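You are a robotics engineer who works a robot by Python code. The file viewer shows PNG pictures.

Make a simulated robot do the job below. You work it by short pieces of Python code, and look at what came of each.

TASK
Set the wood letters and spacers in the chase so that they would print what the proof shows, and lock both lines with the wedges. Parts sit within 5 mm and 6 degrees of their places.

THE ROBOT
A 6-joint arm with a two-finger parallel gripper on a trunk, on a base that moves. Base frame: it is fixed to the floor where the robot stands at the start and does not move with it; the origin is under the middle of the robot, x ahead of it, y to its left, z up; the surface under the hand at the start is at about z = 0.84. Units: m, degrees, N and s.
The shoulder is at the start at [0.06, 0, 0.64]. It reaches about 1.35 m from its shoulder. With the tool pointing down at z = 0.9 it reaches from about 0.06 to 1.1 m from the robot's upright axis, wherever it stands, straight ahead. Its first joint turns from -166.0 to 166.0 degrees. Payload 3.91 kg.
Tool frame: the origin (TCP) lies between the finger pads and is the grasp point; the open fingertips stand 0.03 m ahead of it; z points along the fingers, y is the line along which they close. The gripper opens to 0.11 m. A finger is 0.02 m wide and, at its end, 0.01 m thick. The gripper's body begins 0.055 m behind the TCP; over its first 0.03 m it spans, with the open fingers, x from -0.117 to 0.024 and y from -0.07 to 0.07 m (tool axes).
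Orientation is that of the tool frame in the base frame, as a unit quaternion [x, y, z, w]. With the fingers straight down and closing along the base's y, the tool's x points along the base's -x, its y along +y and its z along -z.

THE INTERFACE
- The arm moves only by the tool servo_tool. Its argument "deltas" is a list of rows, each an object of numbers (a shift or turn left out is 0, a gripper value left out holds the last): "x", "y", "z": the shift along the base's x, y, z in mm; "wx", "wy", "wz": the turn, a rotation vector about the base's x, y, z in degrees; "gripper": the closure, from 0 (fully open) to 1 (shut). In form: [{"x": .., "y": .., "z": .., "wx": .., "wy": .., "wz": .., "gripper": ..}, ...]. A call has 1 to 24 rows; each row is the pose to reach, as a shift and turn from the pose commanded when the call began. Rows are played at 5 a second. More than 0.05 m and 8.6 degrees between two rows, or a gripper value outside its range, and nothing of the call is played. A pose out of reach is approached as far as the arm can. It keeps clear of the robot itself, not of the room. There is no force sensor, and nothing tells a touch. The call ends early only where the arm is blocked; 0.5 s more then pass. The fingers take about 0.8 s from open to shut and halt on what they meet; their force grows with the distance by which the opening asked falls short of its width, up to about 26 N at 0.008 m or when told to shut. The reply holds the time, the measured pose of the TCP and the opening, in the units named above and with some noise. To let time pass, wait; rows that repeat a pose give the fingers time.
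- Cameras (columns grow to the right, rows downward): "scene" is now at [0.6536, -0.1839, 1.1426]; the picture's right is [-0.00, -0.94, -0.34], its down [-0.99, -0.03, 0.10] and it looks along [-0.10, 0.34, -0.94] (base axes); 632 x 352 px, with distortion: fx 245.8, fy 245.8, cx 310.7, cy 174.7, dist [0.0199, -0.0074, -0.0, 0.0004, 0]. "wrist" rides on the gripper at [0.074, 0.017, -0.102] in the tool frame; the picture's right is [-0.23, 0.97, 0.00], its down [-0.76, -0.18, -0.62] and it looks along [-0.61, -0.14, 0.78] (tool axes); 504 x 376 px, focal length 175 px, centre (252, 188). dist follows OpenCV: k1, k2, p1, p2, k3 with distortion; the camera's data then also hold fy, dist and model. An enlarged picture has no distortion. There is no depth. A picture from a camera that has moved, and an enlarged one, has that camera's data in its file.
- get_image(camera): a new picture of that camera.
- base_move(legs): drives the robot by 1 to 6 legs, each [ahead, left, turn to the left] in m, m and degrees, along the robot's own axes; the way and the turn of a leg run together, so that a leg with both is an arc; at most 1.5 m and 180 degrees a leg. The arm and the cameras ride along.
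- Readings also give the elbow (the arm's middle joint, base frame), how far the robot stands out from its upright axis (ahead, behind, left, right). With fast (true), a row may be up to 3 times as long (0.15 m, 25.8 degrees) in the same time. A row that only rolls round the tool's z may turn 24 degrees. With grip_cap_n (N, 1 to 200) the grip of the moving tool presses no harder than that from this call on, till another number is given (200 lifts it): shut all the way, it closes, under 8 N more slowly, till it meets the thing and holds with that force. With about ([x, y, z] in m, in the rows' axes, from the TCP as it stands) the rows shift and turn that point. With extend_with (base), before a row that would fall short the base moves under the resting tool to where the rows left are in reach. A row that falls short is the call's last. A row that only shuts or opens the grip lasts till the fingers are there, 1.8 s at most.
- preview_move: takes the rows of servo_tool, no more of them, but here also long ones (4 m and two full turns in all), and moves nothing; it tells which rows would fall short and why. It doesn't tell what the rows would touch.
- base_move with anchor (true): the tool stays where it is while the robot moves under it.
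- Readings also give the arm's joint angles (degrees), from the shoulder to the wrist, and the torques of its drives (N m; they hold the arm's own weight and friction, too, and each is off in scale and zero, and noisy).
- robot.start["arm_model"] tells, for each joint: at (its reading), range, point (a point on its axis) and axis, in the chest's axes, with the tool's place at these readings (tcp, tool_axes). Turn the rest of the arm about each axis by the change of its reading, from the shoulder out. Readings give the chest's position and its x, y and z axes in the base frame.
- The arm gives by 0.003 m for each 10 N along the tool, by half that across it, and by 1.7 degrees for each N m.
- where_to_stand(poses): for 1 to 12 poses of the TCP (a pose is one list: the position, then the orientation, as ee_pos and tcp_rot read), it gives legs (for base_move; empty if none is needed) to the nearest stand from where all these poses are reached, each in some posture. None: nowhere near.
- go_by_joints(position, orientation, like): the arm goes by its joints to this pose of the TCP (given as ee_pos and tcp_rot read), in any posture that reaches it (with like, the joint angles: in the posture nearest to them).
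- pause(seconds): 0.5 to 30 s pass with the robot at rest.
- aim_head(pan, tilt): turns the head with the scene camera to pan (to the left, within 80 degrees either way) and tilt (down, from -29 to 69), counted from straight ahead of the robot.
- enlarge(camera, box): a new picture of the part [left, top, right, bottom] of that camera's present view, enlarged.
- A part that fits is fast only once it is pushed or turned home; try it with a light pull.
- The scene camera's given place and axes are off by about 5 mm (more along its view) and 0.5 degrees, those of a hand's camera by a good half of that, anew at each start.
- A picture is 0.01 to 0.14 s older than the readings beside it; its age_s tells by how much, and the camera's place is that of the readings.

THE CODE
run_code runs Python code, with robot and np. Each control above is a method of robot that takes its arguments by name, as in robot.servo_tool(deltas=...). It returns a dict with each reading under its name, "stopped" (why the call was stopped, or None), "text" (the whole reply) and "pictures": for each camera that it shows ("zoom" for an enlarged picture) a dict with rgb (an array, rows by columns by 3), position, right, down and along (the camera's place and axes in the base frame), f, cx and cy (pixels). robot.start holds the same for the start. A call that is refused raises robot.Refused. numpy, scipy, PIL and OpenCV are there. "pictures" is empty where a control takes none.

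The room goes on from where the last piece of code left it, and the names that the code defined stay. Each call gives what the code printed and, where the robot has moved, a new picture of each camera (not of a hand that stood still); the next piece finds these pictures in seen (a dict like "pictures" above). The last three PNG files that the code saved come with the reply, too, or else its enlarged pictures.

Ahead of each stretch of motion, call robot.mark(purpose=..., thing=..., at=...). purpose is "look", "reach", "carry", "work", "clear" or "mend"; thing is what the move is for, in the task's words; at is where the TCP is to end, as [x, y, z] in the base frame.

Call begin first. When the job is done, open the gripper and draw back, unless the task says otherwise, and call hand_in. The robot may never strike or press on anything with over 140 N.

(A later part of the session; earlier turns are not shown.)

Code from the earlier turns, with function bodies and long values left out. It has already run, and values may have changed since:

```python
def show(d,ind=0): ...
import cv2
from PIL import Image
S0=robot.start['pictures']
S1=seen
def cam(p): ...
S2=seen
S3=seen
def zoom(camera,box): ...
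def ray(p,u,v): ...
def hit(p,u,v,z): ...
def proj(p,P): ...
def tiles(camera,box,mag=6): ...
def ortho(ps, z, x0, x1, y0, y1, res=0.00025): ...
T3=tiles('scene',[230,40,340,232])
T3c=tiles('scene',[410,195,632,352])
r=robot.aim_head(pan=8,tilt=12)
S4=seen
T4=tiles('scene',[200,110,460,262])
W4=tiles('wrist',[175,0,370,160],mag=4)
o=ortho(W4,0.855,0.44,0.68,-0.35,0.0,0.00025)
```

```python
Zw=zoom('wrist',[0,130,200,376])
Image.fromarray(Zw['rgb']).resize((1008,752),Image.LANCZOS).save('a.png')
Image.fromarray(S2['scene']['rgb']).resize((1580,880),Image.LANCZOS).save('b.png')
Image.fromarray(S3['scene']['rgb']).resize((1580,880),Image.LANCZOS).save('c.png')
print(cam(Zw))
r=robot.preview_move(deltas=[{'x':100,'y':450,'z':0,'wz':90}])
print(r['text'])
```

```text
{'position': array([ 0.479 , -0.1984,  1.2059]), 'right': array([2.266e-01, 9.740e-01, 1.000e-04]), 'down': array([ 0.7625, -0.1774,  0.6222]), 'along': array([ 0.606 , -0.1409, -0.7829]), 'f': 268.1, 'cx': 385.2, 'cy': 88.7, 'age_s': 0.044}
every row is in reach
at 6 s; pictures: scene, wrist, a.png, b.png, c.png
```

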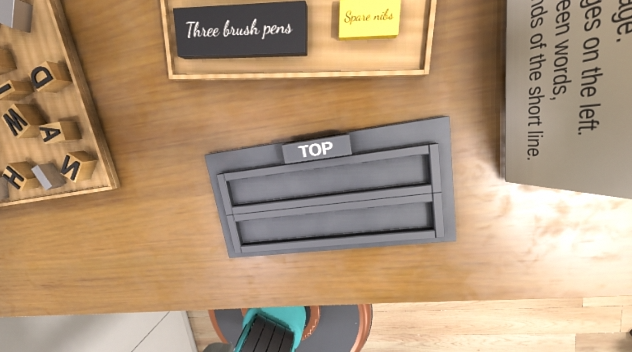

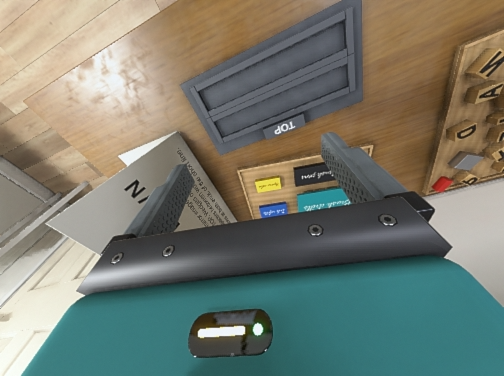

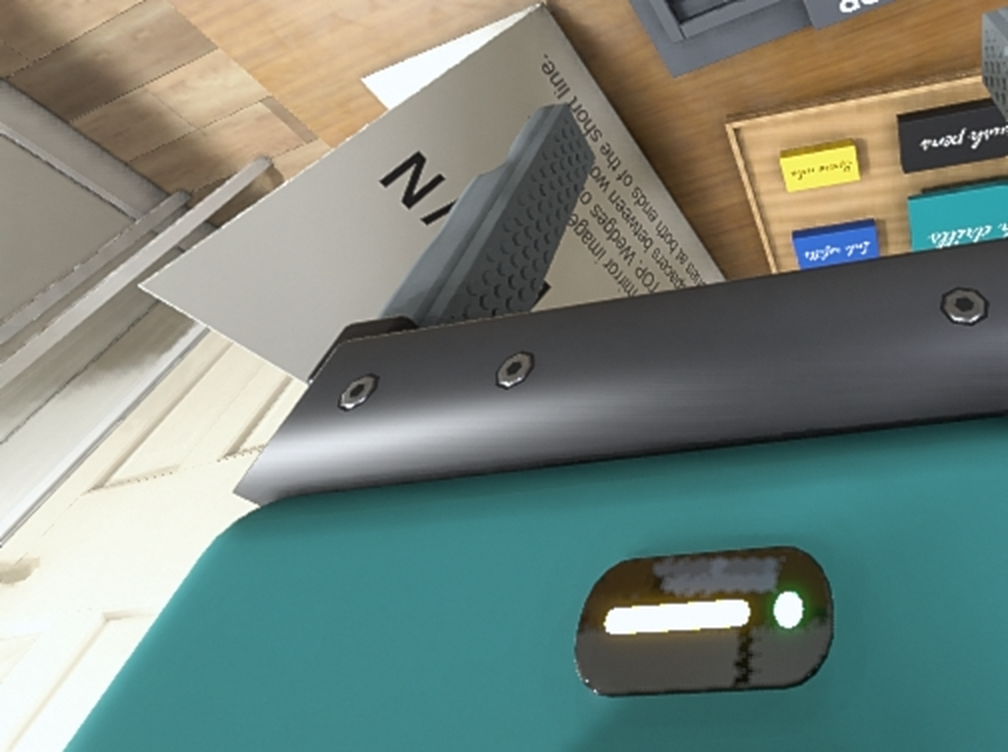

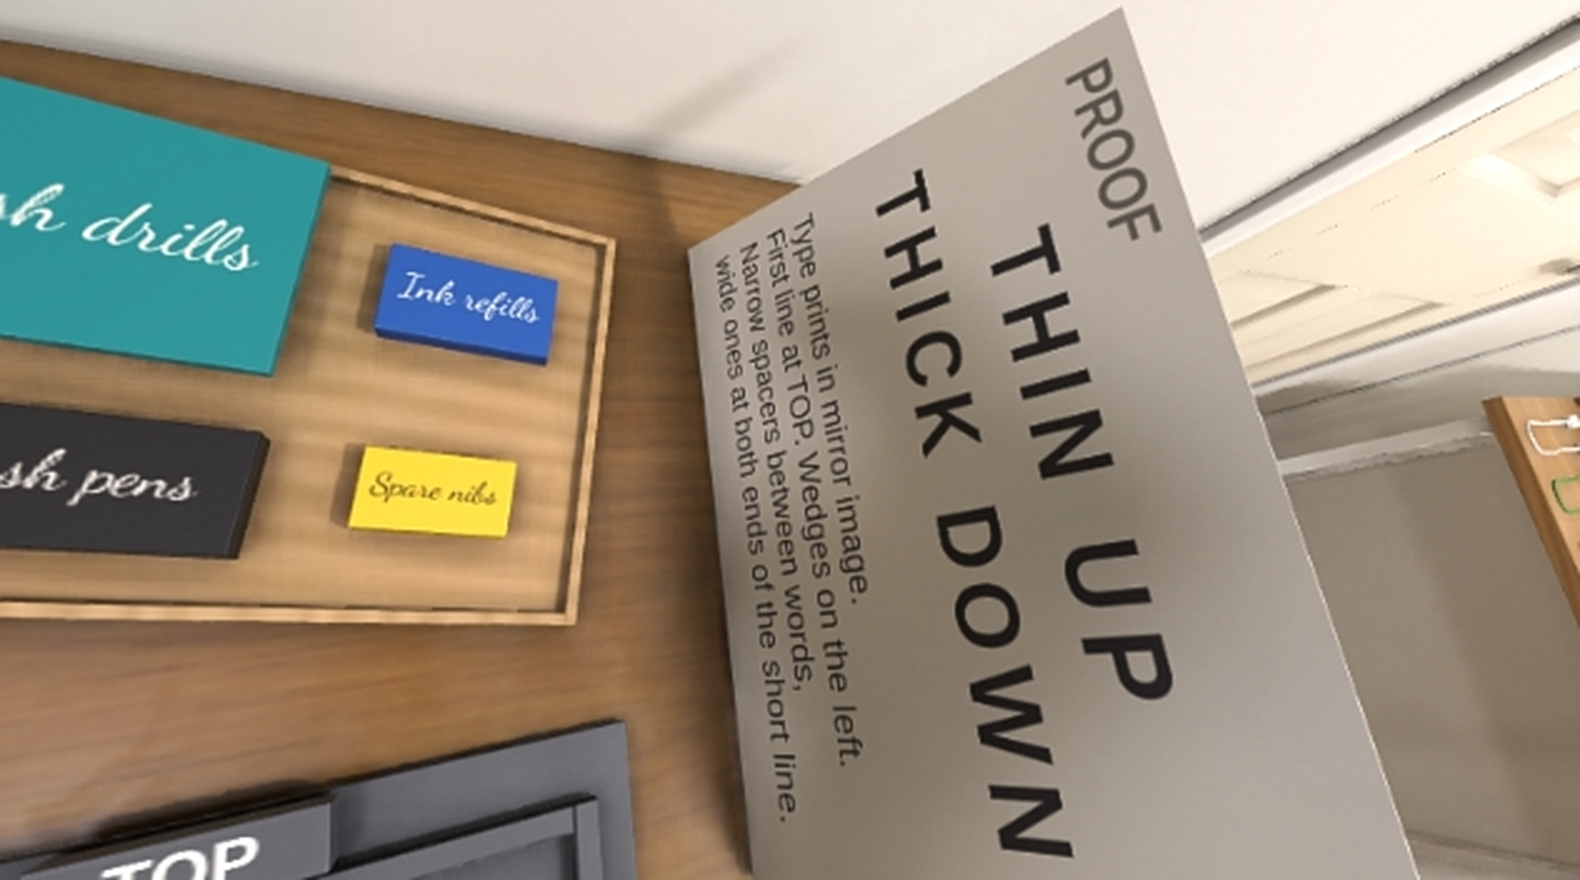

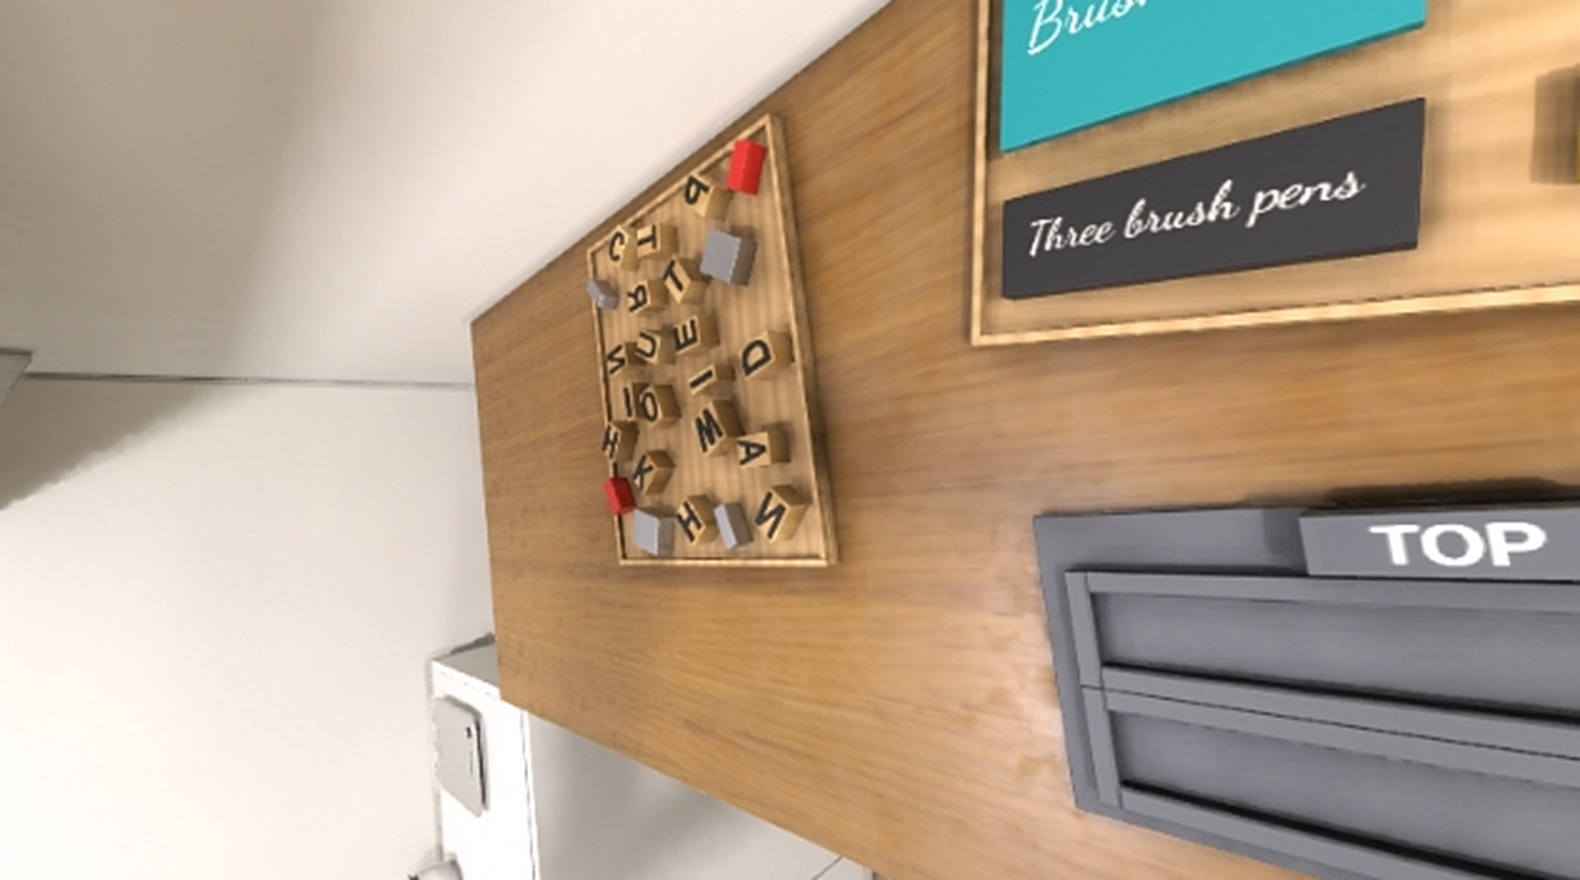

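```python
from scipy.spatial.transform import Rotation as Rot, Slerp
from scipy.optimize import least_squares
R0=Rot.from_quat([0,1,0,0])
def Rz(d): return Rot.from_euler('z',d,degrees=True)
def toolR(psi,tilt=0.0):
    # psi: heading of the head side (-x of the tool); tilt>0 leans the hand's top toward the head side
    return Rz(psi)*Rot.from_euler('y',tilt,degrees=True)*R0
class St: pass
st=St(); st.p=np.array([0.5533,-0.2162,1.1012]); st.R=R0; st.g=0.0; st.last=None
LOG=[]
def plan(wps,vmax=0.045,wmax=8.0,ease=True,minrows=1):
    # wps: list of (p,R,g or None); returns rows along a polyline, evenly paced, eased at the ends
    P=[st.p]+[np.array(w[0],float) for w in wps]; Rs=[st.R]+[w[1] for w in wps]
    G=[st.g]
    for w in wps: G.append(G[-1] if w[2] is None else w[2])
    L=[]
    for i in range(len(wps)):
        v=wps[i][3] if len(wps[i])>3 else vmax
        L.append(max(np.linalg.norm(P[i+1]-P[i])/v,np.degrees((Rs[i+1]*Rs[i].inv()).magnitude())/wmax,1e-6))
    C=np.r_[0,np.cumsum(L)]; T=C[-1]
    n=max(minrows,int(np.ceil(T+(1.0 if ease and T>2 else 0))))
    if ease and n>=4:
        w=np.ones(n); w[0]=w[-1]=0.5
    else: w=np.ones(n)
    s=np.cumsum(w)/w.sum()*T
    out=[]
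    for t in s:
        i=min(np.searchsorted(C,t-1e-9)-1,len(L)-1); i=max(i,0); a=min(1,(t-C[i])/L[i])
        out.append((P[i]+a*(P[i+1]-P[i]), Rot.from_rotvec(a*(Rs[i+1]*Rs[i].inv()).as_rotvec())*Rs[i], G[i]+a*(G[i+1]-G[i])))
    return out
def rows_of(poses):
    rows=[]
    for p,R,g in poses:
        d=(p-st.p)*1000; w=np.degrees((R*st.R.inv()).as_rotvec())
        rows.append(dict(x=float(d[0]),y=float(d[1]),z=float(d[2]),wx=float(w[0]),wy=float(w[1]),wz=float(w[2]),gripper=float(np.clip(g,0,1))))
    return rows
def play(poses,quiet=False,**kw):
    r=None
    nch=int(np.ceil(len(poses)/24)); k=int(np.ceil(len(poses)/nch))
    for i in range(0,len(poses),k):
        ch=poses[i:i+k]
        r=robot.servo_tool(deltas=rows_of(ch),**kw)
        st.p,st.R,st.g=np.array(ch[-1][0]),ch[-1][1],ch[-1][2]; st.last=r
        e=(np.array(r['ee_pos'])-st.p)*1000; er=np.degrees((Rot.from_quat(r['tcp_rot'])*st.R.inv()).as_rotvec())
        LOG.append((st.p.copy(),st.R,r['ee_pos'],r['tcp_rot'],r['opening'],r['joint angles'],r['joint torques']))
        if not quiet or r['stopped']: print('t',r['clock'],'pos',r['ee_pos'],'err mm',e.round(1),'rot',er.round(2),'open',r['opening'],'J',r['joint angles'],'tq',r['joint torques'],'stop',r['stopped'])
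        if r['stopped']:
            print(r['text']); raise RuntimeError('stopped')
    return r
def go(wps,**kw):
    pk={k:kw.pop(k) for k in ['vmax','wmax','ease','minrows'] if k in kw}
    return play(plan(wps,**pk),**kw)
robot.mark(purpose='reach',thing='wide spacer',at=[0.65,0.25,1.08])
r=robot.aim_head(pan=0,tilt=25)
print(r['text'])
S5={c:robot.get_image(camera=c)['pictures'][c] for c in ['scene','wrist']}
T5=tiles('scene',[0,0,632,352],mag=3)
W5=tiles('wrist',[0,0,504,260],mag=3)
R5=r
Image.fromarray(S5['scene']['rgb']).resize((1264,704),Image.LANCZOS).save('a.png')
print(cam(S5['scene']))
```

```text
clock: 7.1
ee_pos: [0.5533, -0.2161, 1.1011]
tcp_rot: [0.0, 1.0, 0.001, -0.001]
opening: 0.1098
joint angles: [23.7, -5.3, 0.0, 92.3, 0.1, 93.0, -23.7]
joint torques: [1.26, -17.1, -1.67, -25.88, 0.22, -0.2, 0.01]
elbow: [0.0526, 0.003, 1.2346]
robot x, y, heading: [0.0022, -0.0008, 0.1]
stands out: [0.667, 0.305, 0.305, 0.305]
chest position: [0.061, 0.0005, 0.639]
chest axes: [[1.0, 0.0, -0.0024], [0.0, 1.0, 0.0006], [0.0024, -0.0006, 1.0]]
head pan, tilt: [0.0, 25.0]
{'position': array([ 0.6214, -0.2161,  1.1369]), 'right': array([-2.0e-04, -1.0e+00, -1.3e-03]), 'down': array([-9.055e-01, -4.000e-04,  4.244e-01]), 'along': array([-0.4244,  0.0013, -0.9055]), 'f': 245.8, 'cx': 310.7, 'cy': 174.7, 'fy': 245.8, 'dist': array([ 0.0199, -0.0074, -0.    ,  0.0004,  0.    ]), 'model': 'radial', 'age_s': 0.043}
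at 7 s; pictures: scene, wrist, a.png
```

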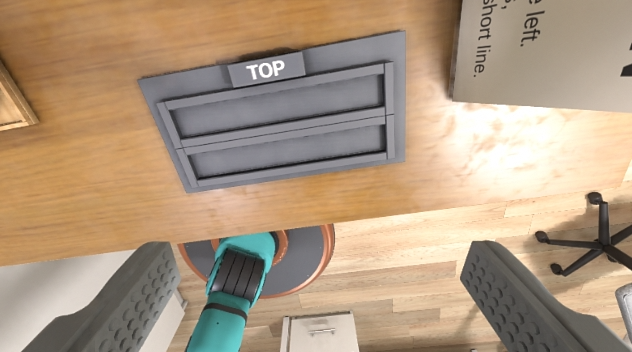

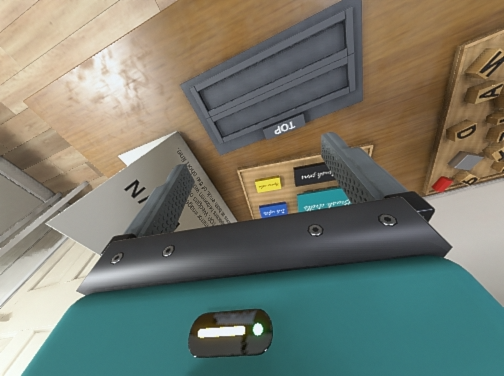

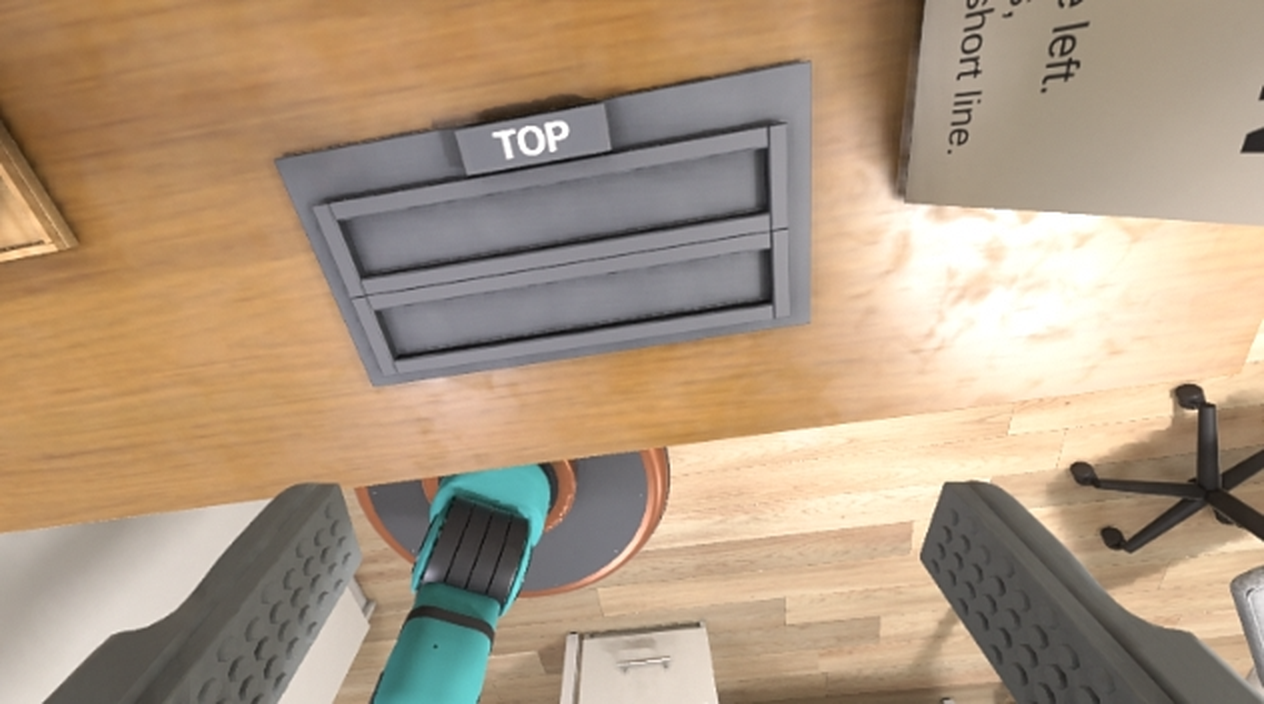

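```python
VIEWS=[]
def snap(name,sbox=None,smag=3,wbox=None,wmag=3):
    v=dict(name=name,r=st.last)
    v['scene']=robot.get_image(camera='scene')['pictures']['scene']
    g=robot.get_image(camera='wrist'); v['wrist']=g['pictures']['wrist']; v['ee']=np.array(g['ee_pos']); v['q']=np.array(g['tcp_rot']); v['open']=g['opening']
    v['st']=tiles('scene',sbox,smag) if sbox else []
    v['wt']=tiles('wrist',wbox,wmag) if wbox else []
    v['cmd']=(st.p.copy(),st.R)
    VIEWS.append(v); return v
V5=dict(name='start',scene=S5['scene'],wrist=S5['wrist'],st=T5,wt=W5,ee=np.array(R5['ee_pos']),q=np.array(R5['tcp_rot']),open=0.1098,cmd=(st.p.copy(),st.R)); VIEWS.append(V5)
robot.mark(purpose='reach',thing='wide spacer',at=[0.66,0.27,1.07])
r=go([((0.66,0.27,1.07),toolR(90),0.0)])
print(r['stands out'])
V6=snap('tray',[0,0,632,352],3,[0,0,504,260],3)
print(cam(V6['scene'])); print(cam(V6['wrist']))
Image.fromarray(ortho(V6['st'],0.875,0.48,0.92,0.06,0.42,0.0004)).save('a.png')
Image.fromarray(ortho(V6['wt'],0.875,0.48,0.92,0.06,0.42,0.0004)).save('b.png')
```

```text
t 10.9 pos [0.6607, 0.2696, 1.0723] err mm [ 0.7 -0.4  2.3] rot [ 0.16 -0.    0.  ] open 0.1098 J [-24.2, 5.9, 0.0, 83.1, 0.1, 90.7, -65.7] tq [1.42, -28.76, -2.19, -26.23, 0.45, -0.07, -0.03] stop None
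[0.731, 0.305, 0.383, 0.305]
Traceback (most recent call last):
  File "code12", line 15, in <module>
    V6=snap('tray',[0,0,632,352],3,[0,0,504,260],3)
  File "code12", line 6, in snap
    g=robot.get_image(camera='wrist'); v['wrist']=g['pictures']['wrist']; v['ee']=np.array(g['ee_pos']); v['q']=np.array(g['tcp_rot']); v['open']=g['opening']
                                                                                           ~^^^^^^^^^^
KeyError: 'ee_pos'
at 11 s; pictures: scene, wrist
```

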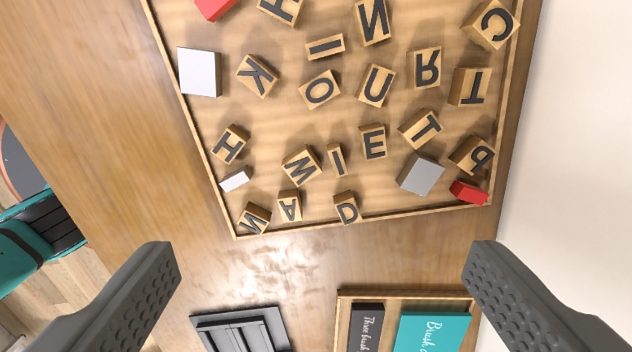

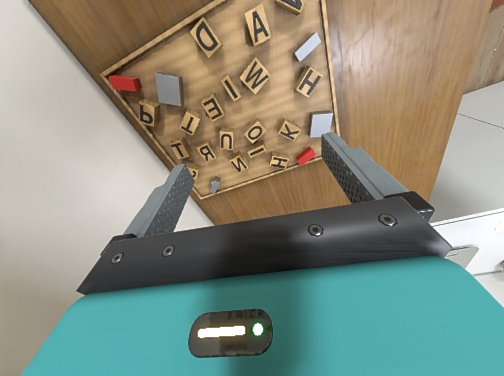

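```python
g=robot.get_image(camera='wrist'); print({k:v for k,v in g.items() if k!='pictures'})
def snap(name,sbox=None,smag=3,wbox=None,wmag=3):
    v=dict(name=name,r=st.last)
    v['scene']=robot.get_image(camera='scene')['pictures']['scene']
    v['wrist']=robot.get_image(camera='wrist')['pictures']['wrist']
    g=st.last; v['ee']=np.array(g['ee_pos']); v['q']=np.array(g['tcp_rot']); v['open']=g['opening']
    v['st']=tiles('scene',sbox,smag) if sbox else []
    v['wt']=tiles('wrist',wbox,wmag) if wbox else []
    v['cmd']=(st.p.copy(),st.R)
    VIEWS.append(v); return v
V6=snap('tray',[130,0,560,352],4,[90,0,350,210],4)
print(cam(V6['scene'])); print(cam(V6['wrist']))
print(cam(V6['st'][-1])); print(cam(V6['wt'][-1]))
Image.fromarray(ortho(V6['st'],0.875,0.48,0.92,0.06,0.42,0.0004)).save('a.png')
Image.fromarray(ortho(V6['wt'],0.875,0.48,0.92,0.06,0.42,0.0004)).save('b.png')
for v in VIEWS:
    R=Rot.from_quat(v['q'])
    for c in ['scene','wrist']:
        p=v[c]; print(c,R.inv().apply(p['position']-v['ee']).round(4),R.inv().apply(p['along']).round(4),R.inv().apply(p['right']).round(4))
```

```text
{'stopped': None, 'text': 'taken', 'taken': ''}
{'position': array([0.6606, 0.3384, 1.1075]), 'right': array([ 1.0e+00, -2.0e-04,  1.3e-03]), 'down': array([-7.000e-04, -9.075e-01,  4.200e-01]), 'along': array([ 0.0011, -0.42  , -0.9075]), 'f': 245.8, 'cx': 310.7, 'cy': 174.7, 'fy': 245.8, 'dist': array([ 0.0199, -0.0074, -0.    ,  0.0004,  0.    ]), 'model': 'radial', 'age_s': 0.032}
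{'position': array([0.6438, 0.1966, 1.174 ]), 'right': array([-9.737e-01,  2.280e-01,  6.000e-04]), 'down': array([0.178 , 0.7587, 0.6266]), 'along': array([ 0.1424,  0.6102, -0.7793]), 'f': 175.4, 'cx': 252.0, 'cy': 188.0, 'age_s': 0.019}
{'position': array([0.6606, 0.3384, 1.1075]), 'right': array([ 1.0e+00, -2.0e-04,  1.3e-03]), 'down': array([-7.000e-04, -9.075e-01,  4.200e-01]), 'along': array([ 0.0011, -0.42  , -0.9075]), 'f': 986.2, 'cx': -358.5, 'cy': -353.4, 'age_s': 0.032}
{'position': array([0.6438, 0.1966, 1.174 ]), 'right': array([-9.737e-01,  2.280e-01,  6.000e-04]), 'down': array([0.178 , 0.7587, 0.6266]), 'along': array([ 0.1424,  0.6102, -0.7793]), 'f': 701.6, 'cx': 112.0, 'cy': 288.0, 'age_s': 0.019}
scene [-0.068   0.0001 -0.0359] [ 4.226e-01 -5.000e-04  9.063e-01] [ 2.e-04 -1.e+00 -7.e-04]
wrist [ 0.0745  0.0179 -0.1046] [-0.6076 -0.1425  0.7814] [-0.2266  0.974   0.0014]
scene [-0.0689  0.0001 -0.035 ] [ 0.4226 -0.0011  0.9063] [ 2.0e-04 -1.0e+00 -1.3e-03]
wrist [ 0.0727  0.0169 -0.1019] [-0.608  -0.1424  0.781 ] [-0.228   0.9737  0.    ]
at 11 s; pictures: a.png, b.png
```

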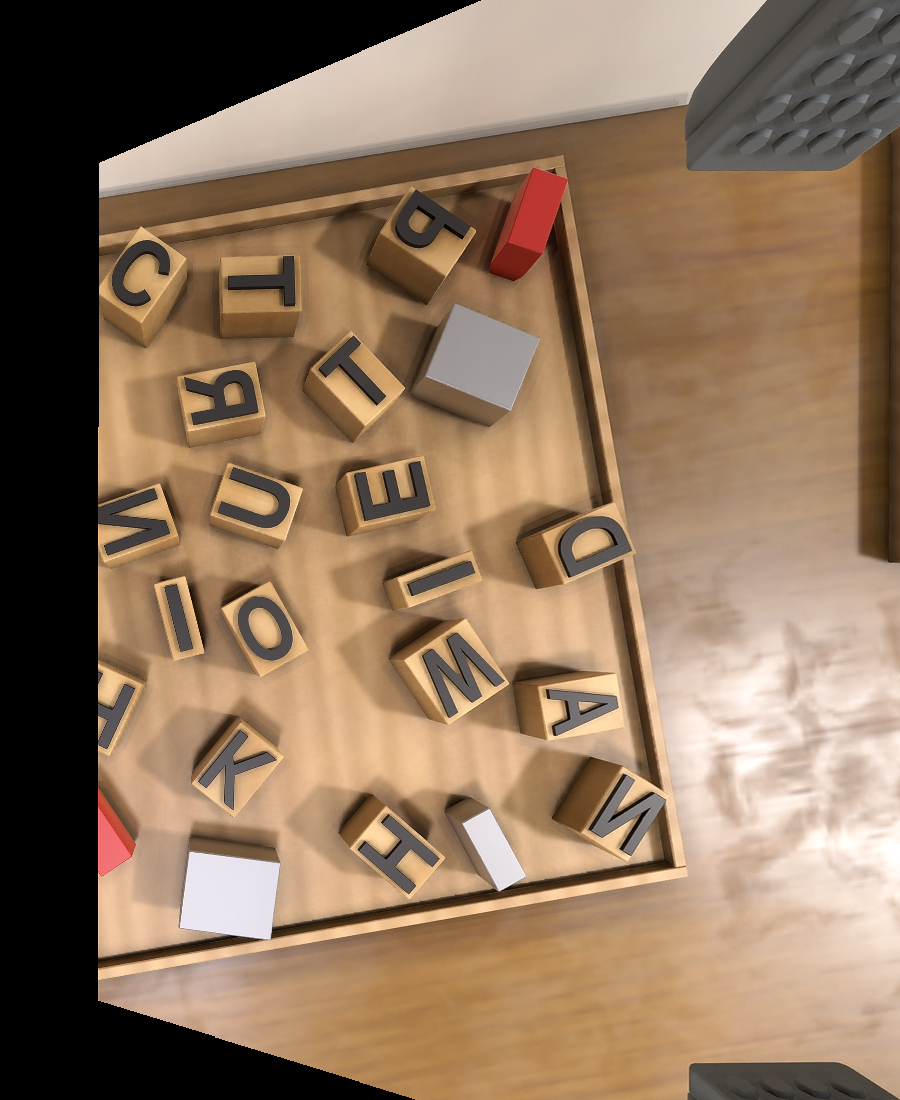

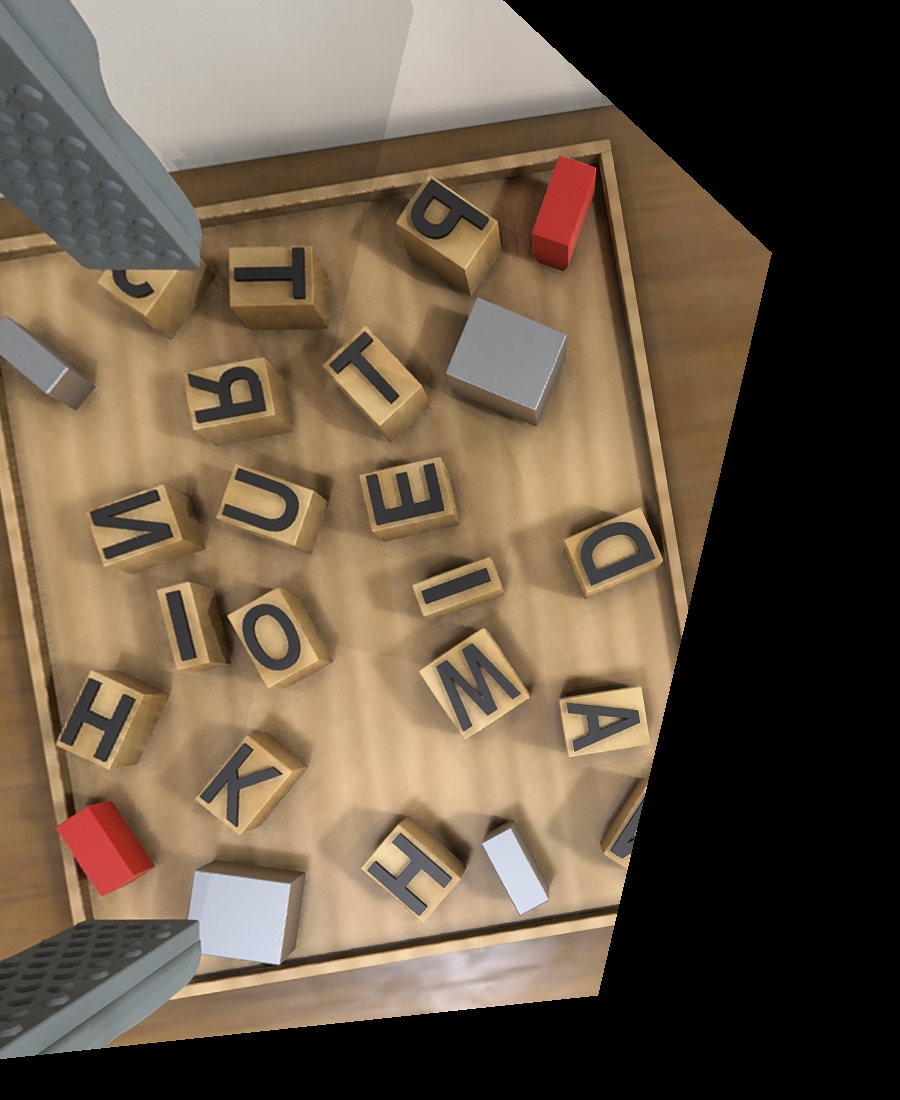

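```python
def Rc(p):
    M=np.stack([p['right'],p['down'],p['along']],1).astype(float); U,_,Vt=np.linalg.svd(M); return U@Vt
ss=[S0['scene'],S1['scene'],S2['scene'],S3['scene'],S4['scene'],S5['scene']]
A=np.vstack([np.hstack([np.eye(3),Rc(p)]) for p in ss]); b=np.hstack([p['position'] for p in ss])
x=np.linalg.lstsq(A,b,rcond=None)[0]; print(x.round(4),((A@x-b)*1000).round(1))
print(cam(seen['scene'])['position'],cam(seen['wrist'])['position'])
print(robot.preview_move(deltas=[{'x':0}]).keys())
```

```text
[ 0.6384 -0.2163  1.2323 -0.     -0.0251  0.0935] [ 0.2  0.1 -0.2  0.  -0.  -0.  -0.1  0.   0.  -0.1 -0.1  0.1 -0.1 -0.1
  0.1 -0.   0.   0.1]
[0.6606 0.3384 1.1075] [0.6438 0.1966 1.174 ]
dict_keys(['stopped', 'text', 'every row is in reach', 'pictures'])
at 11 s; pictures: scene, wrist
```

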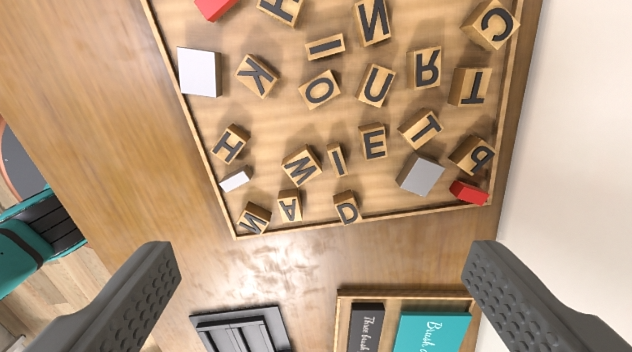

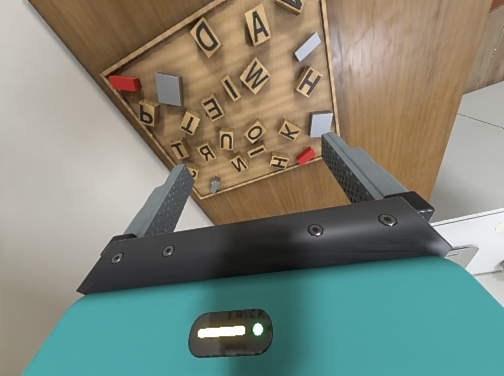

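```python
import copy
from scipy import sparse
class Cam:
    def __init__(s,name,pics,kind,view):
        s.name=name; s.pics=pics; s.kind=kind; s.view=view
        s.p0=np.array(pics[0]['position'],float); s.R0=Rc(pics[0]); s.p=s.p0.copy(); s.R=s.R0.copy()
    def cur(s):
        out=[]
        for p in s.pics:
            q=dict(p); q['position']=s.p; q['right'],q['down'],q['along']=s.R[:,0],s.R[:,1],s.R[:,2]; out.append(q)
        return out
    def nrm(s,P):
        Q=(np.atleast_2d(P)-s.p)@s.R; return Q[:,:2]/Q[:,2:]
C={}
C['s0']=Cam('s0',[S0['scene']],'scene',0)
C['s3']=Cam('s3',T3+T3c,'scene',0)
C['s4']=Cam('s4',T4,'scene',0)
C['s5']=Cam('s5',T5,'scene',0)
C['w5']=Cam('w5',W5,'wrist',0)
C['s6']=Cam('s6',V6['st'],'scene',1)
C['w6']=Cam('w6',V6['wt'],'wrist',1)
def bp(o):
    g=cv2.cvtColor(o,cv2.COLOR_RGB2GRAY).astype(np.float32); m=(o.sum(2)>0).astype(np.uint8)
    g=np.log(g+20)
    return cv2.GaussianBlur(g,(0,0),1.0)-cv2.GaussianBlur(g,(0,0),6), cv2.erode(m,np.ones((25,25),np.uint8))
def match(a,b,z,box,res=0.0004,h=14,srch=30,thr=0.8,n=600):
    A,mA=bp(ortho(a.cur(),z,*box,res)); B,mB=bp(ortho(b.cur(),z,*box,res))
    pts=cv2.goodFeaturesToTrack(np.clip(A,-.15,.15),n,0.005,12,mask=mA&mB,blockSize=9)
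    out=[]
    if pts is None: return out
    for u,v in pts[:,0].astype(int):
        if min(u,v)<h+srch or u>=A.shape[1]-h-srch or v>=A.shape[0]-h-srch: continue
        t=A[v-h:v+h+1,u-h:u+h+1]; s=B[v-h-srch:v+h+srch+1,u-h-srch:u+h+srch+1]
        c=cv2.matchTemplate(s,t,cv2.TM_CCOEFF_NORMED); j,i=np.unravel_index(c.argmax(),c.shape)
        if c[j,i]<thr or min(i,j)==0 or max(i,j)==2*srch: continue
        c2=c.copy(); c2[max(0,j-3):j+4,max(0,i-3):i+4]=-1
        if c2.max()>c[j,i]-0.06: continue
        di=0.5*(c[j,i-1]-c[j,i+1])/(c[j,i-1]-2*c[j,i]+c[j,i+1]); dj=0.5*(c[j-1,i]-c[j+1,i])/(c[j-1,i]-2*c[j,i]+c[j+1,i])
        PA=np.array([box[1]-v*res,box[3]-u*res,z]); PB=np.array([box[1]-(v+j-srch+dj)*res,box[3]-(u+i-srch+di)*res,z])
        out.append((a.name,b.name,a.nrm(PA)[0],b.nrm(PB)[0],PA))
    return out
TB=(0.46,0.92,0.0,0.44); CB=(0.42,0.80,-0.40,0.14)
def allmatch(srch=30):
    M=[]
    for a,b,zs,box in [('s6','w6',[.843,.876],TB),('s6','s3',[.843,.876],TB),('w6','s3',[.843,.876],TB),('s4','w5',[.85],CB),('s5','w5',[.85],CB),('s4','s5',[.85],CB),('s3','s4',[.85],CB),('s3','w5',[.85],CB),('s6','s5',[.85],CB),('s6','s4',[.85],CB),('s6','w5',[.85],(0.42,0.9,-0.2,0.3))]:
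        m=[]
        for z in zs: m+=match(C[a],C[b],z,box,srch=srch)
        print(a,b,len(m),end='; '); M+=m
    return M
M=allmatch()
```

```text
s6 w6 239; s6 s3 10; w6 s3 26; s4 w5 35; s5 w5 39; s4 s5 67; s3 s4 42; s3 w5 25; s6 s5 3; s6 s4 1; s6 w5 13;
at 11 s; pictures: none, as the robot has not moved
```

```python
TOOL={0:(V5['ee'],Rot.from_quat(V5['q'])),1:(V6['ee'],Rot.from_quat(V6['q']))}
def relpose(c):
    p,R=TOOL[c.view]; return R.inv().apply(c.p0-p), R.inv().as_matrix()@c.R0
WREL=(np.array([0.074,0.017,-0.102]),relpose(C['w5'])[1])
SREL=relpose(C['s5'])
def setcams(x):
    for c in C.values():
        E=x[0:6] if c.kind=='scene' else x[6:12]
        if c.kind=='wrist': rp,rR=WREL
        elif c.view==0: rp,rR=relpose(c)
        else: rp,rR=SREL
        rp=rp+rR@E[:3]*1e-3; rR=rR@Rot.from_rotvec(np.radians(E[3:])).as_matrix()
        d=x[12+6*c.view:18+6*c.view]; p,R=TOOL[c.view]; p=p+d[:3]*1e-3; R=(Rot.from_rotvec(np.radians(d[3:]))*R).as_matrix()
        c.p=p+R@rp; c.R=R@rR
def group(M):
    G={}
    for a,b,u,v,P in M: G.setdefault((a,b),[]).append((u,v))
    return {k:(np.c_[np.array([m[0] for m in v]),np.ones(len(v))],np.c_[np.array([m[1] for m in v]),np.ones(len(v))]) for k,v in G.items()}
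def tri(a,b,u,v):
    d1=u@a.R.T; d2=v@b.R.T; n=np.cross(d1,d2); nn=np.linalg.norm(n,axis=1); w=b.p-a.p
    dist=n@w/nn; t1=np.einsum('ij,ij->i',np.cross(w,d2),n)/nn**2; t2=np.einsum('ij,ij->i',np.cross(w,d1),n)/nn**2
    return dist,(a.p+d1*t1[:,None]+b.p+d2*t2[:,None])/2
def resid(x,G):
    setcams(x); r=[]
    for (a,b),(u,v) in G.items():
        d=tri(C[a],C[b],u,v)[0]*1000/0.15; r.append(np.sign(d)*np.sqrt(2*np.log1p(d*d/2)))
    nv=(len(x)-12)//6
    sig=np.r_[4,4,7,.5,.5,.5,2.5,2.5,4,.3,.3,.3,np.tile([1,1,1,.1,.1,.1],nv)]
    return np.r_[np.hstack(r),x/sig]
G=group(M); x=np.zeros(24)
sol=least_squares(resid,x,args=(G,)); x=sol.x; setcams(x)
cov=np.linalg.inv(sol.jac.T@sol.jac)
print(x.reshape(-1,6).round(2)); print(np.sqrt(np.diag(cov)).reshape(-1,6).round(2))
for (a,b),(u,v) in G.items():
    d,P=tri(C[a],C[b],u,v); k=np.abs(d)<0.0004
    hh,e=np.histogram(P[k,2],bins=np.arange(0.82,0.90,0.002))
    print(a,b,len(d),k.sum(),'med',np.median(np.abs(d)*1000).round(2),{round(e[i]+.001,3):int(hh[i]) for i in range(len(hh)) if hh[i]})
```

```text
[[-3.5   1.19 -8.91 -0.07 -0.14  0.23]
 [-0.43  2.47  3.71  0.03  0.26  0.11]
 [-0.01  0.59  0.35  0.1   0.04  0.01]
 [ 0.01 -0.59 -0.35 -0.07 -0.04  0.  ]]
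[[0.3  0.38 0.24 0.04 0.07 0.02]
 [0.28 0.45 0.33 0.05 0.05 0.06]
 [0.8  0.99 0.79 0.08 0.09 0.07]
 [0.8  0.99 0.79 0.08 0.09 0.07]]
s6 w6 239 195 med 0.2 {np.float64(0.851): 18, np.float64(0.853): 6, np.float64(0.855): 2, np.float64(0.857): 2, np.float64(0.869): 2, np.float64(0.871): 61, np.float64(0.873): 99, np.float64(0.875): 5}
s6 s3 10 5 med 0.61 {np.float64(0.851): 4, np.float64(0.855): 1}
w6 s3 26 13 med 0.41 {np.float64(0.849): 3, np.float64(0.851): 4, np.float64(0.855): 1, np.float64(0.859): 1, np.float64(0.871): 3, np.float64(0.873): 1}
s4 w5 35 31 med 0.22 {np.float64(0.851): 1, np.float64(0.857): 9, np.float64(0.859): 10, np.float64(0.865): 8, np.float64(0.867): 3}
s5 w5 39 30 med 0.3 {np.float64(0.843): 1, np.float64(0.849): 1, np.float64(0.851): 1, np.float64(0.857): 12, np.float64(0.859): 7, np.float64(0.865): 3, np.float64(0.867): 5}
s4 s5 67 67 med 0.07 {np.float64(0.847): 2, np.float64(0.849): 5, np.float64(0.851): 3, np.float64(0.853): 2, np.float64(0.855): 5, np.float64(0.857): 13, np.float64(0.859): 18, np.float64(0.861): 4, np.float64(0.863): 4, np.float64(0.865): 6, np.float64(0.867): 5}
s3 s4 42 40 med 0.09 {np.float64(0.847): 2, np.float64(0.851): 4, np.float64(0.853): 1, np.float64(0.855): 2, np.float64(0.857): 2, np.float64(0.859): 9, np.float64(0.865): 1, np.float64(0.867): 19}
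s3 w5 25 24 med 0.08 {np.float64(0.845): 1, np.float64(0.851): 1, np.float64(0.857): 2, np.float64(0.859): 5, np.float64(0.865): 4, np.float64(0.867): 11}
s6 s5 3 2 med 0.03 {np.float64(0.859): 2}
s6 s4 1 1 med 0.06 {np.float64(0.859): 1}
s6 w5 13 11 med 0.11 {np.float64(0.851): 1, np.float64(0.857): 2, np.float64(0.859): 8}
at 11 s; pictures: none, as the robot has not moved
```

```python
import matplotlib; matplotlib.use('Agg'); import matplotlib.pyplot as plt
M=allmatch(srch=24); G=group(M)
sol=least_squares(resid,x,args=(G,)); x=sol.x; setcams(x); print(x.reshape(-1,6).round(2))
fig,ax=plt.subplots(2,3,figsize=(16,10))
for a_,key in zip(ax.ravel(),[('s6','w6'),('w6','s3'),('s6','s3'),('s4','w5'),('s5','w5'),('s3','w5')]):
    u,v=G[key]; d,P=tri(C[key[0]],C[key[1]],u,v)
    s=a_.scatter(-P[:,1],P[:,0],c=d*1000,cmap='coolwarm',vmin=-.6,vmax=.6); a_.set_title(str(key)); a_.set_aspect('equal')
plt.tight_layout(); plt.savefig('a.png',dpi=80); plt.close()
oa=ortho(C['s6'].cur(),0.872,0.50,0.88,0.08,0.42,0.0003); ob=ortho(C['w6'].cur(),0.872,0.50,0.88,0.08,0.42,0.0003)
Image.fromarray(np.stack([oa[...,1],ob[...,1],ob[...,1]],2)).save('b.png')
```

```text
Traceback (most recent call last):
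  File "code17", line 2, in <module>
    import matplotlib; matplotlib.use('Agg'); import matplotlib.pyplot as plt
    ^^^^^^^^^^^^^^^^^
ModuleNotFoundError: No module named 'matplotlib'
at 11 s; pictures: none, as the robot has not moved
```

```python
M=allmatch(srch=24); G=group(M)
sol=least_squares(resid,x,args=(G,)); x=sol.x; setcams(x); print(x.reshape(-1,6).round(2))
def resplot(key,box,z):
    o=ortho(C[key[0]].cur(),z,*box,0.0005)//2+60
    u,v=G[key]; d,P=tri(C[key[0]],C[key[1]],u,v)
    for di,p in zip(d*1000,P):
        c=(255,0,0) if di>0 else (0,0,255)
        cv2.circle(o,(int((box[3]-p[1])/.0005),int((box[1]-p[0])/.0005)),int(1+min(abs(di),1)*12),c,1)
    return o
Image.fromarray(np.hstack([resplot(('s6','w6'),(0.5,0.88,0.06,0.42),0.872),resplot(('s5','w5'),(0.4,0.78,-0.36,0.0),0.858)[:760]])).save('a.png')
oa=ortho(C['s6'].cur(),0.872,0.50,0.88,0.08,0.42,0.0003); ob=ortho(C['w6'].cur(),0.872,0.50,0.88,0.08,0.42,0.0003)
Image.fromarray(np.stack([oa[...,1],ob[...,1],ob[...,1]],2)).save('b.png')
```

```text
s6 w6 184; s6 s3 72; w6 s3 111; s4 w5 38; s5 w5 39; s4 s5 65; s3 s4 41; s3 w5 28; s6 s5 1; s6 s4 0; s6 w5 2; [[-3.56  1.1  -8.88 -0.06 -0.18  0.23]
 [-0.45  2.39  3.74 -0.01  0.32  0.14]
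 [-0.08  0.56 -0.03  0.09  0.02  0.06]
 [ 0.08 -0.56  0.03 -0.09 -0.02 -0.05]]
at 11 s; pictures: a.png, b.png
```

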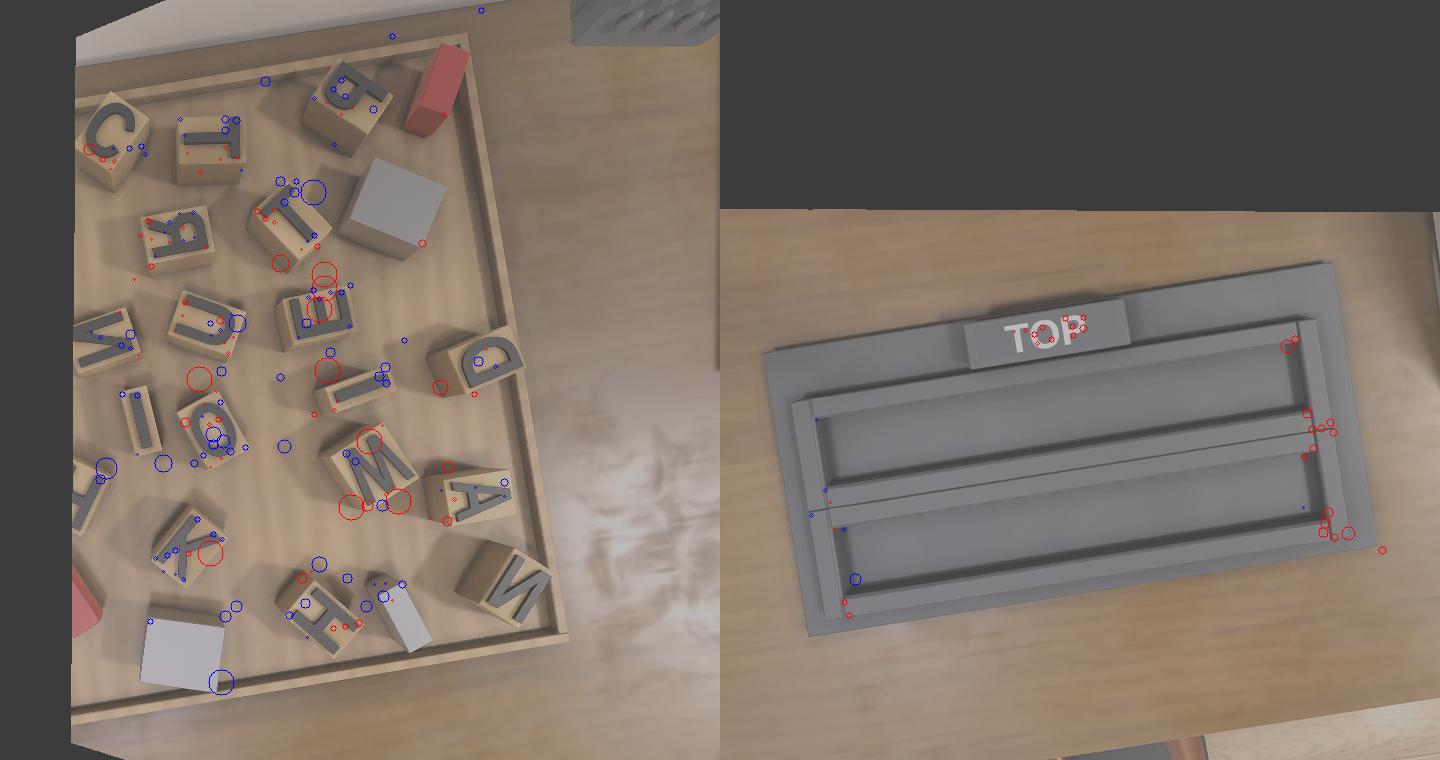

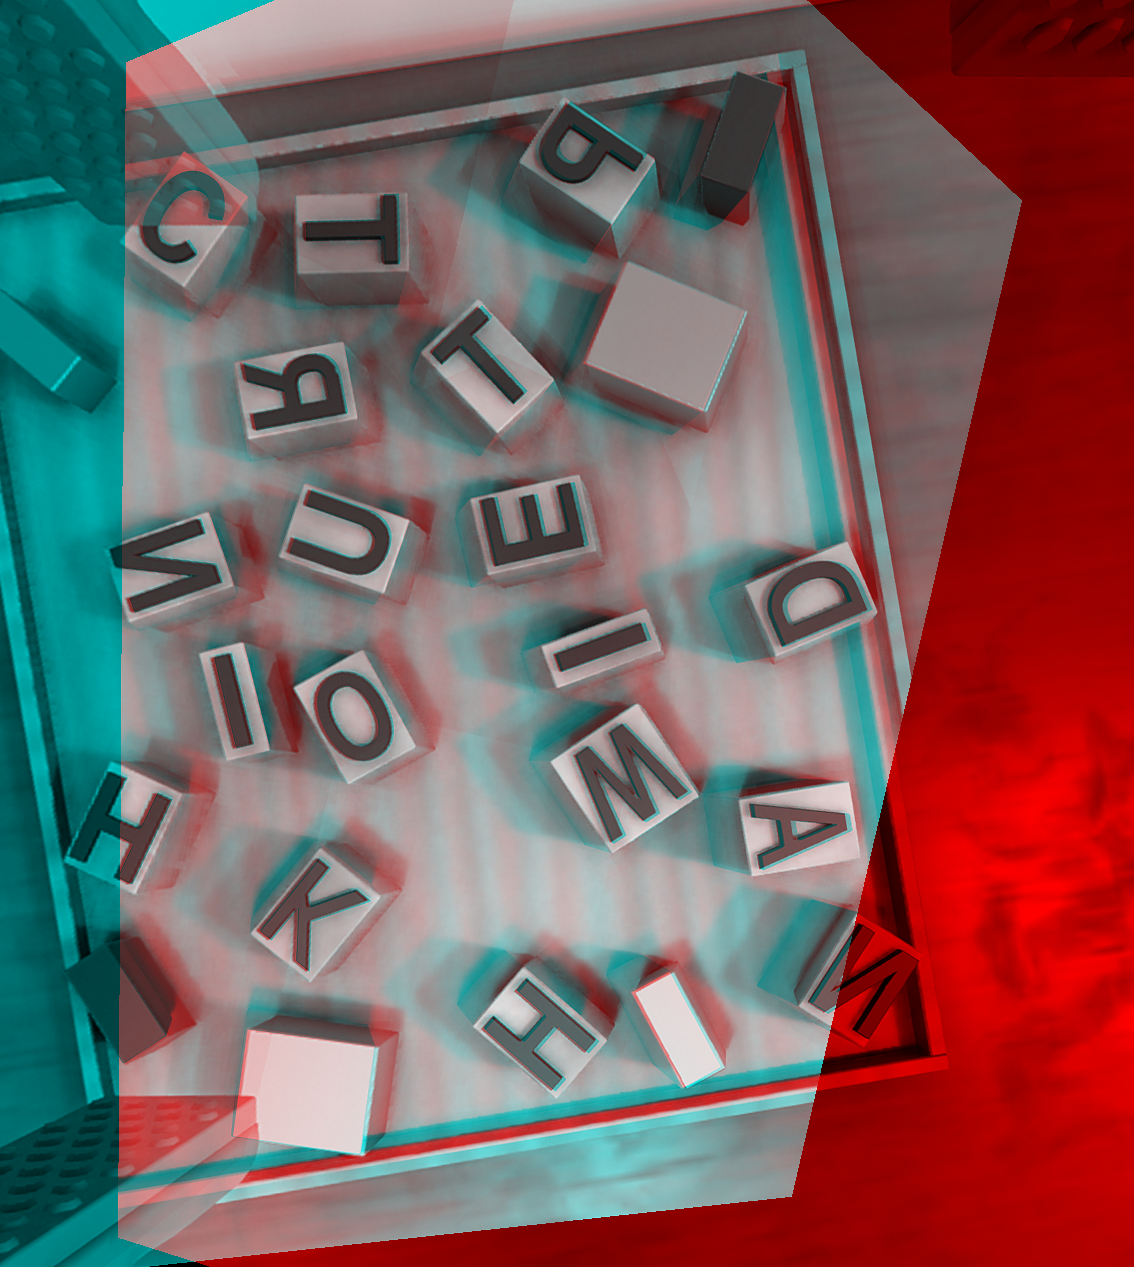

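```python
def mount(kind,x=None):
    x=XC if x is None else x
    E=x[0:6] if kind=='scene' else x[6:12]; rp,rR=SREL if kind=='scene' else WREL
    return rp+rR@E[:3]*1e-3, rR@Rot.from_rotvec(np.radians(E[3:])).as_matrix()
XC=x[:12].copy()
def intool(p,kind):
    q=dict(p); rp,rR=mount(kind); q['position']=rp; q['right'],q['down'],q['along']=rR.T; return q
print(mount('scene'),mount('wrist'))
FZ=dict(sl=zoom('scene',[90,230,230,308]),sr=zoom('scene',[420,230,560,308]),wl=zoom('wrist',[130,150,214,213]),wr=zoom('wrist',[300,120,384,183]))
def draw(p,segs,scale=1,col=(255,0,0)):
    im=cv2.resize(p['rgb'],None,fx=scale,fy=scale,interpolation=cv2.INTER_CUBIC) if scale!=1 else p['rgb'].copy()
    for a,b in segs:
        uv=(proj(p,np.array([a,b]))+0.5)*scale-0.5
        if np.abs(uv).max()<2e4: cv2.line(im,tuple((uv[0]*16).astype(int)),tuple((uv[1]*16).astype(int)),col,1,cv2.LINE_AA,4)
    return im
def fsegs(op):
    S=[]
    for s in (-1,1):
        y=s*op/2
        S+=[((-.01,y,0.0),(-.01,y,.03)),((.01,y,0),(.01,y,.03)),((-.01,y,.03),(.01,y,.03)),((-.01,y,.0),(.01,y,.0))]
    return S
ims={k:draw(intool(p,'scene' if k[0]=='s' else 'wrist'),fsegs(0.1098)) for k,p in FZ.items()}
Image.fromarray(np.vstack([ims['sl'],ims['sr']])).resize((1264,1404),Image.LANCZOS).save('a.png')
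Image.fromarray(np.vstack([ims['wl'],ims['wr']])).resize((1008,1504),Image.LANCZOS).save('b.png')
```

```text
(array([-0.07078088,  0.00364161, -0.0444507 ]), array([[ 5.12856457e-03,  9.05875922e-01,  4.23512115e-01],
       [-9.99986702e-01,  4.41671342e-03,  2.66226630e-03],
       [ 5.41151296e-04, -4.23520137e-01,  9.05886527e-01]])) (array([ 0.07001475,  0.01561189, -0.1005702 ]), array([[-0.22503643, -0.76061225, -0.60895617],
       [ 0.97434046, -0.1784861 , -0.13712544],
       [-0.00439092, -0.62418885,  0.78126116]]))
at 11 s; pictures: a.png, b.png
```

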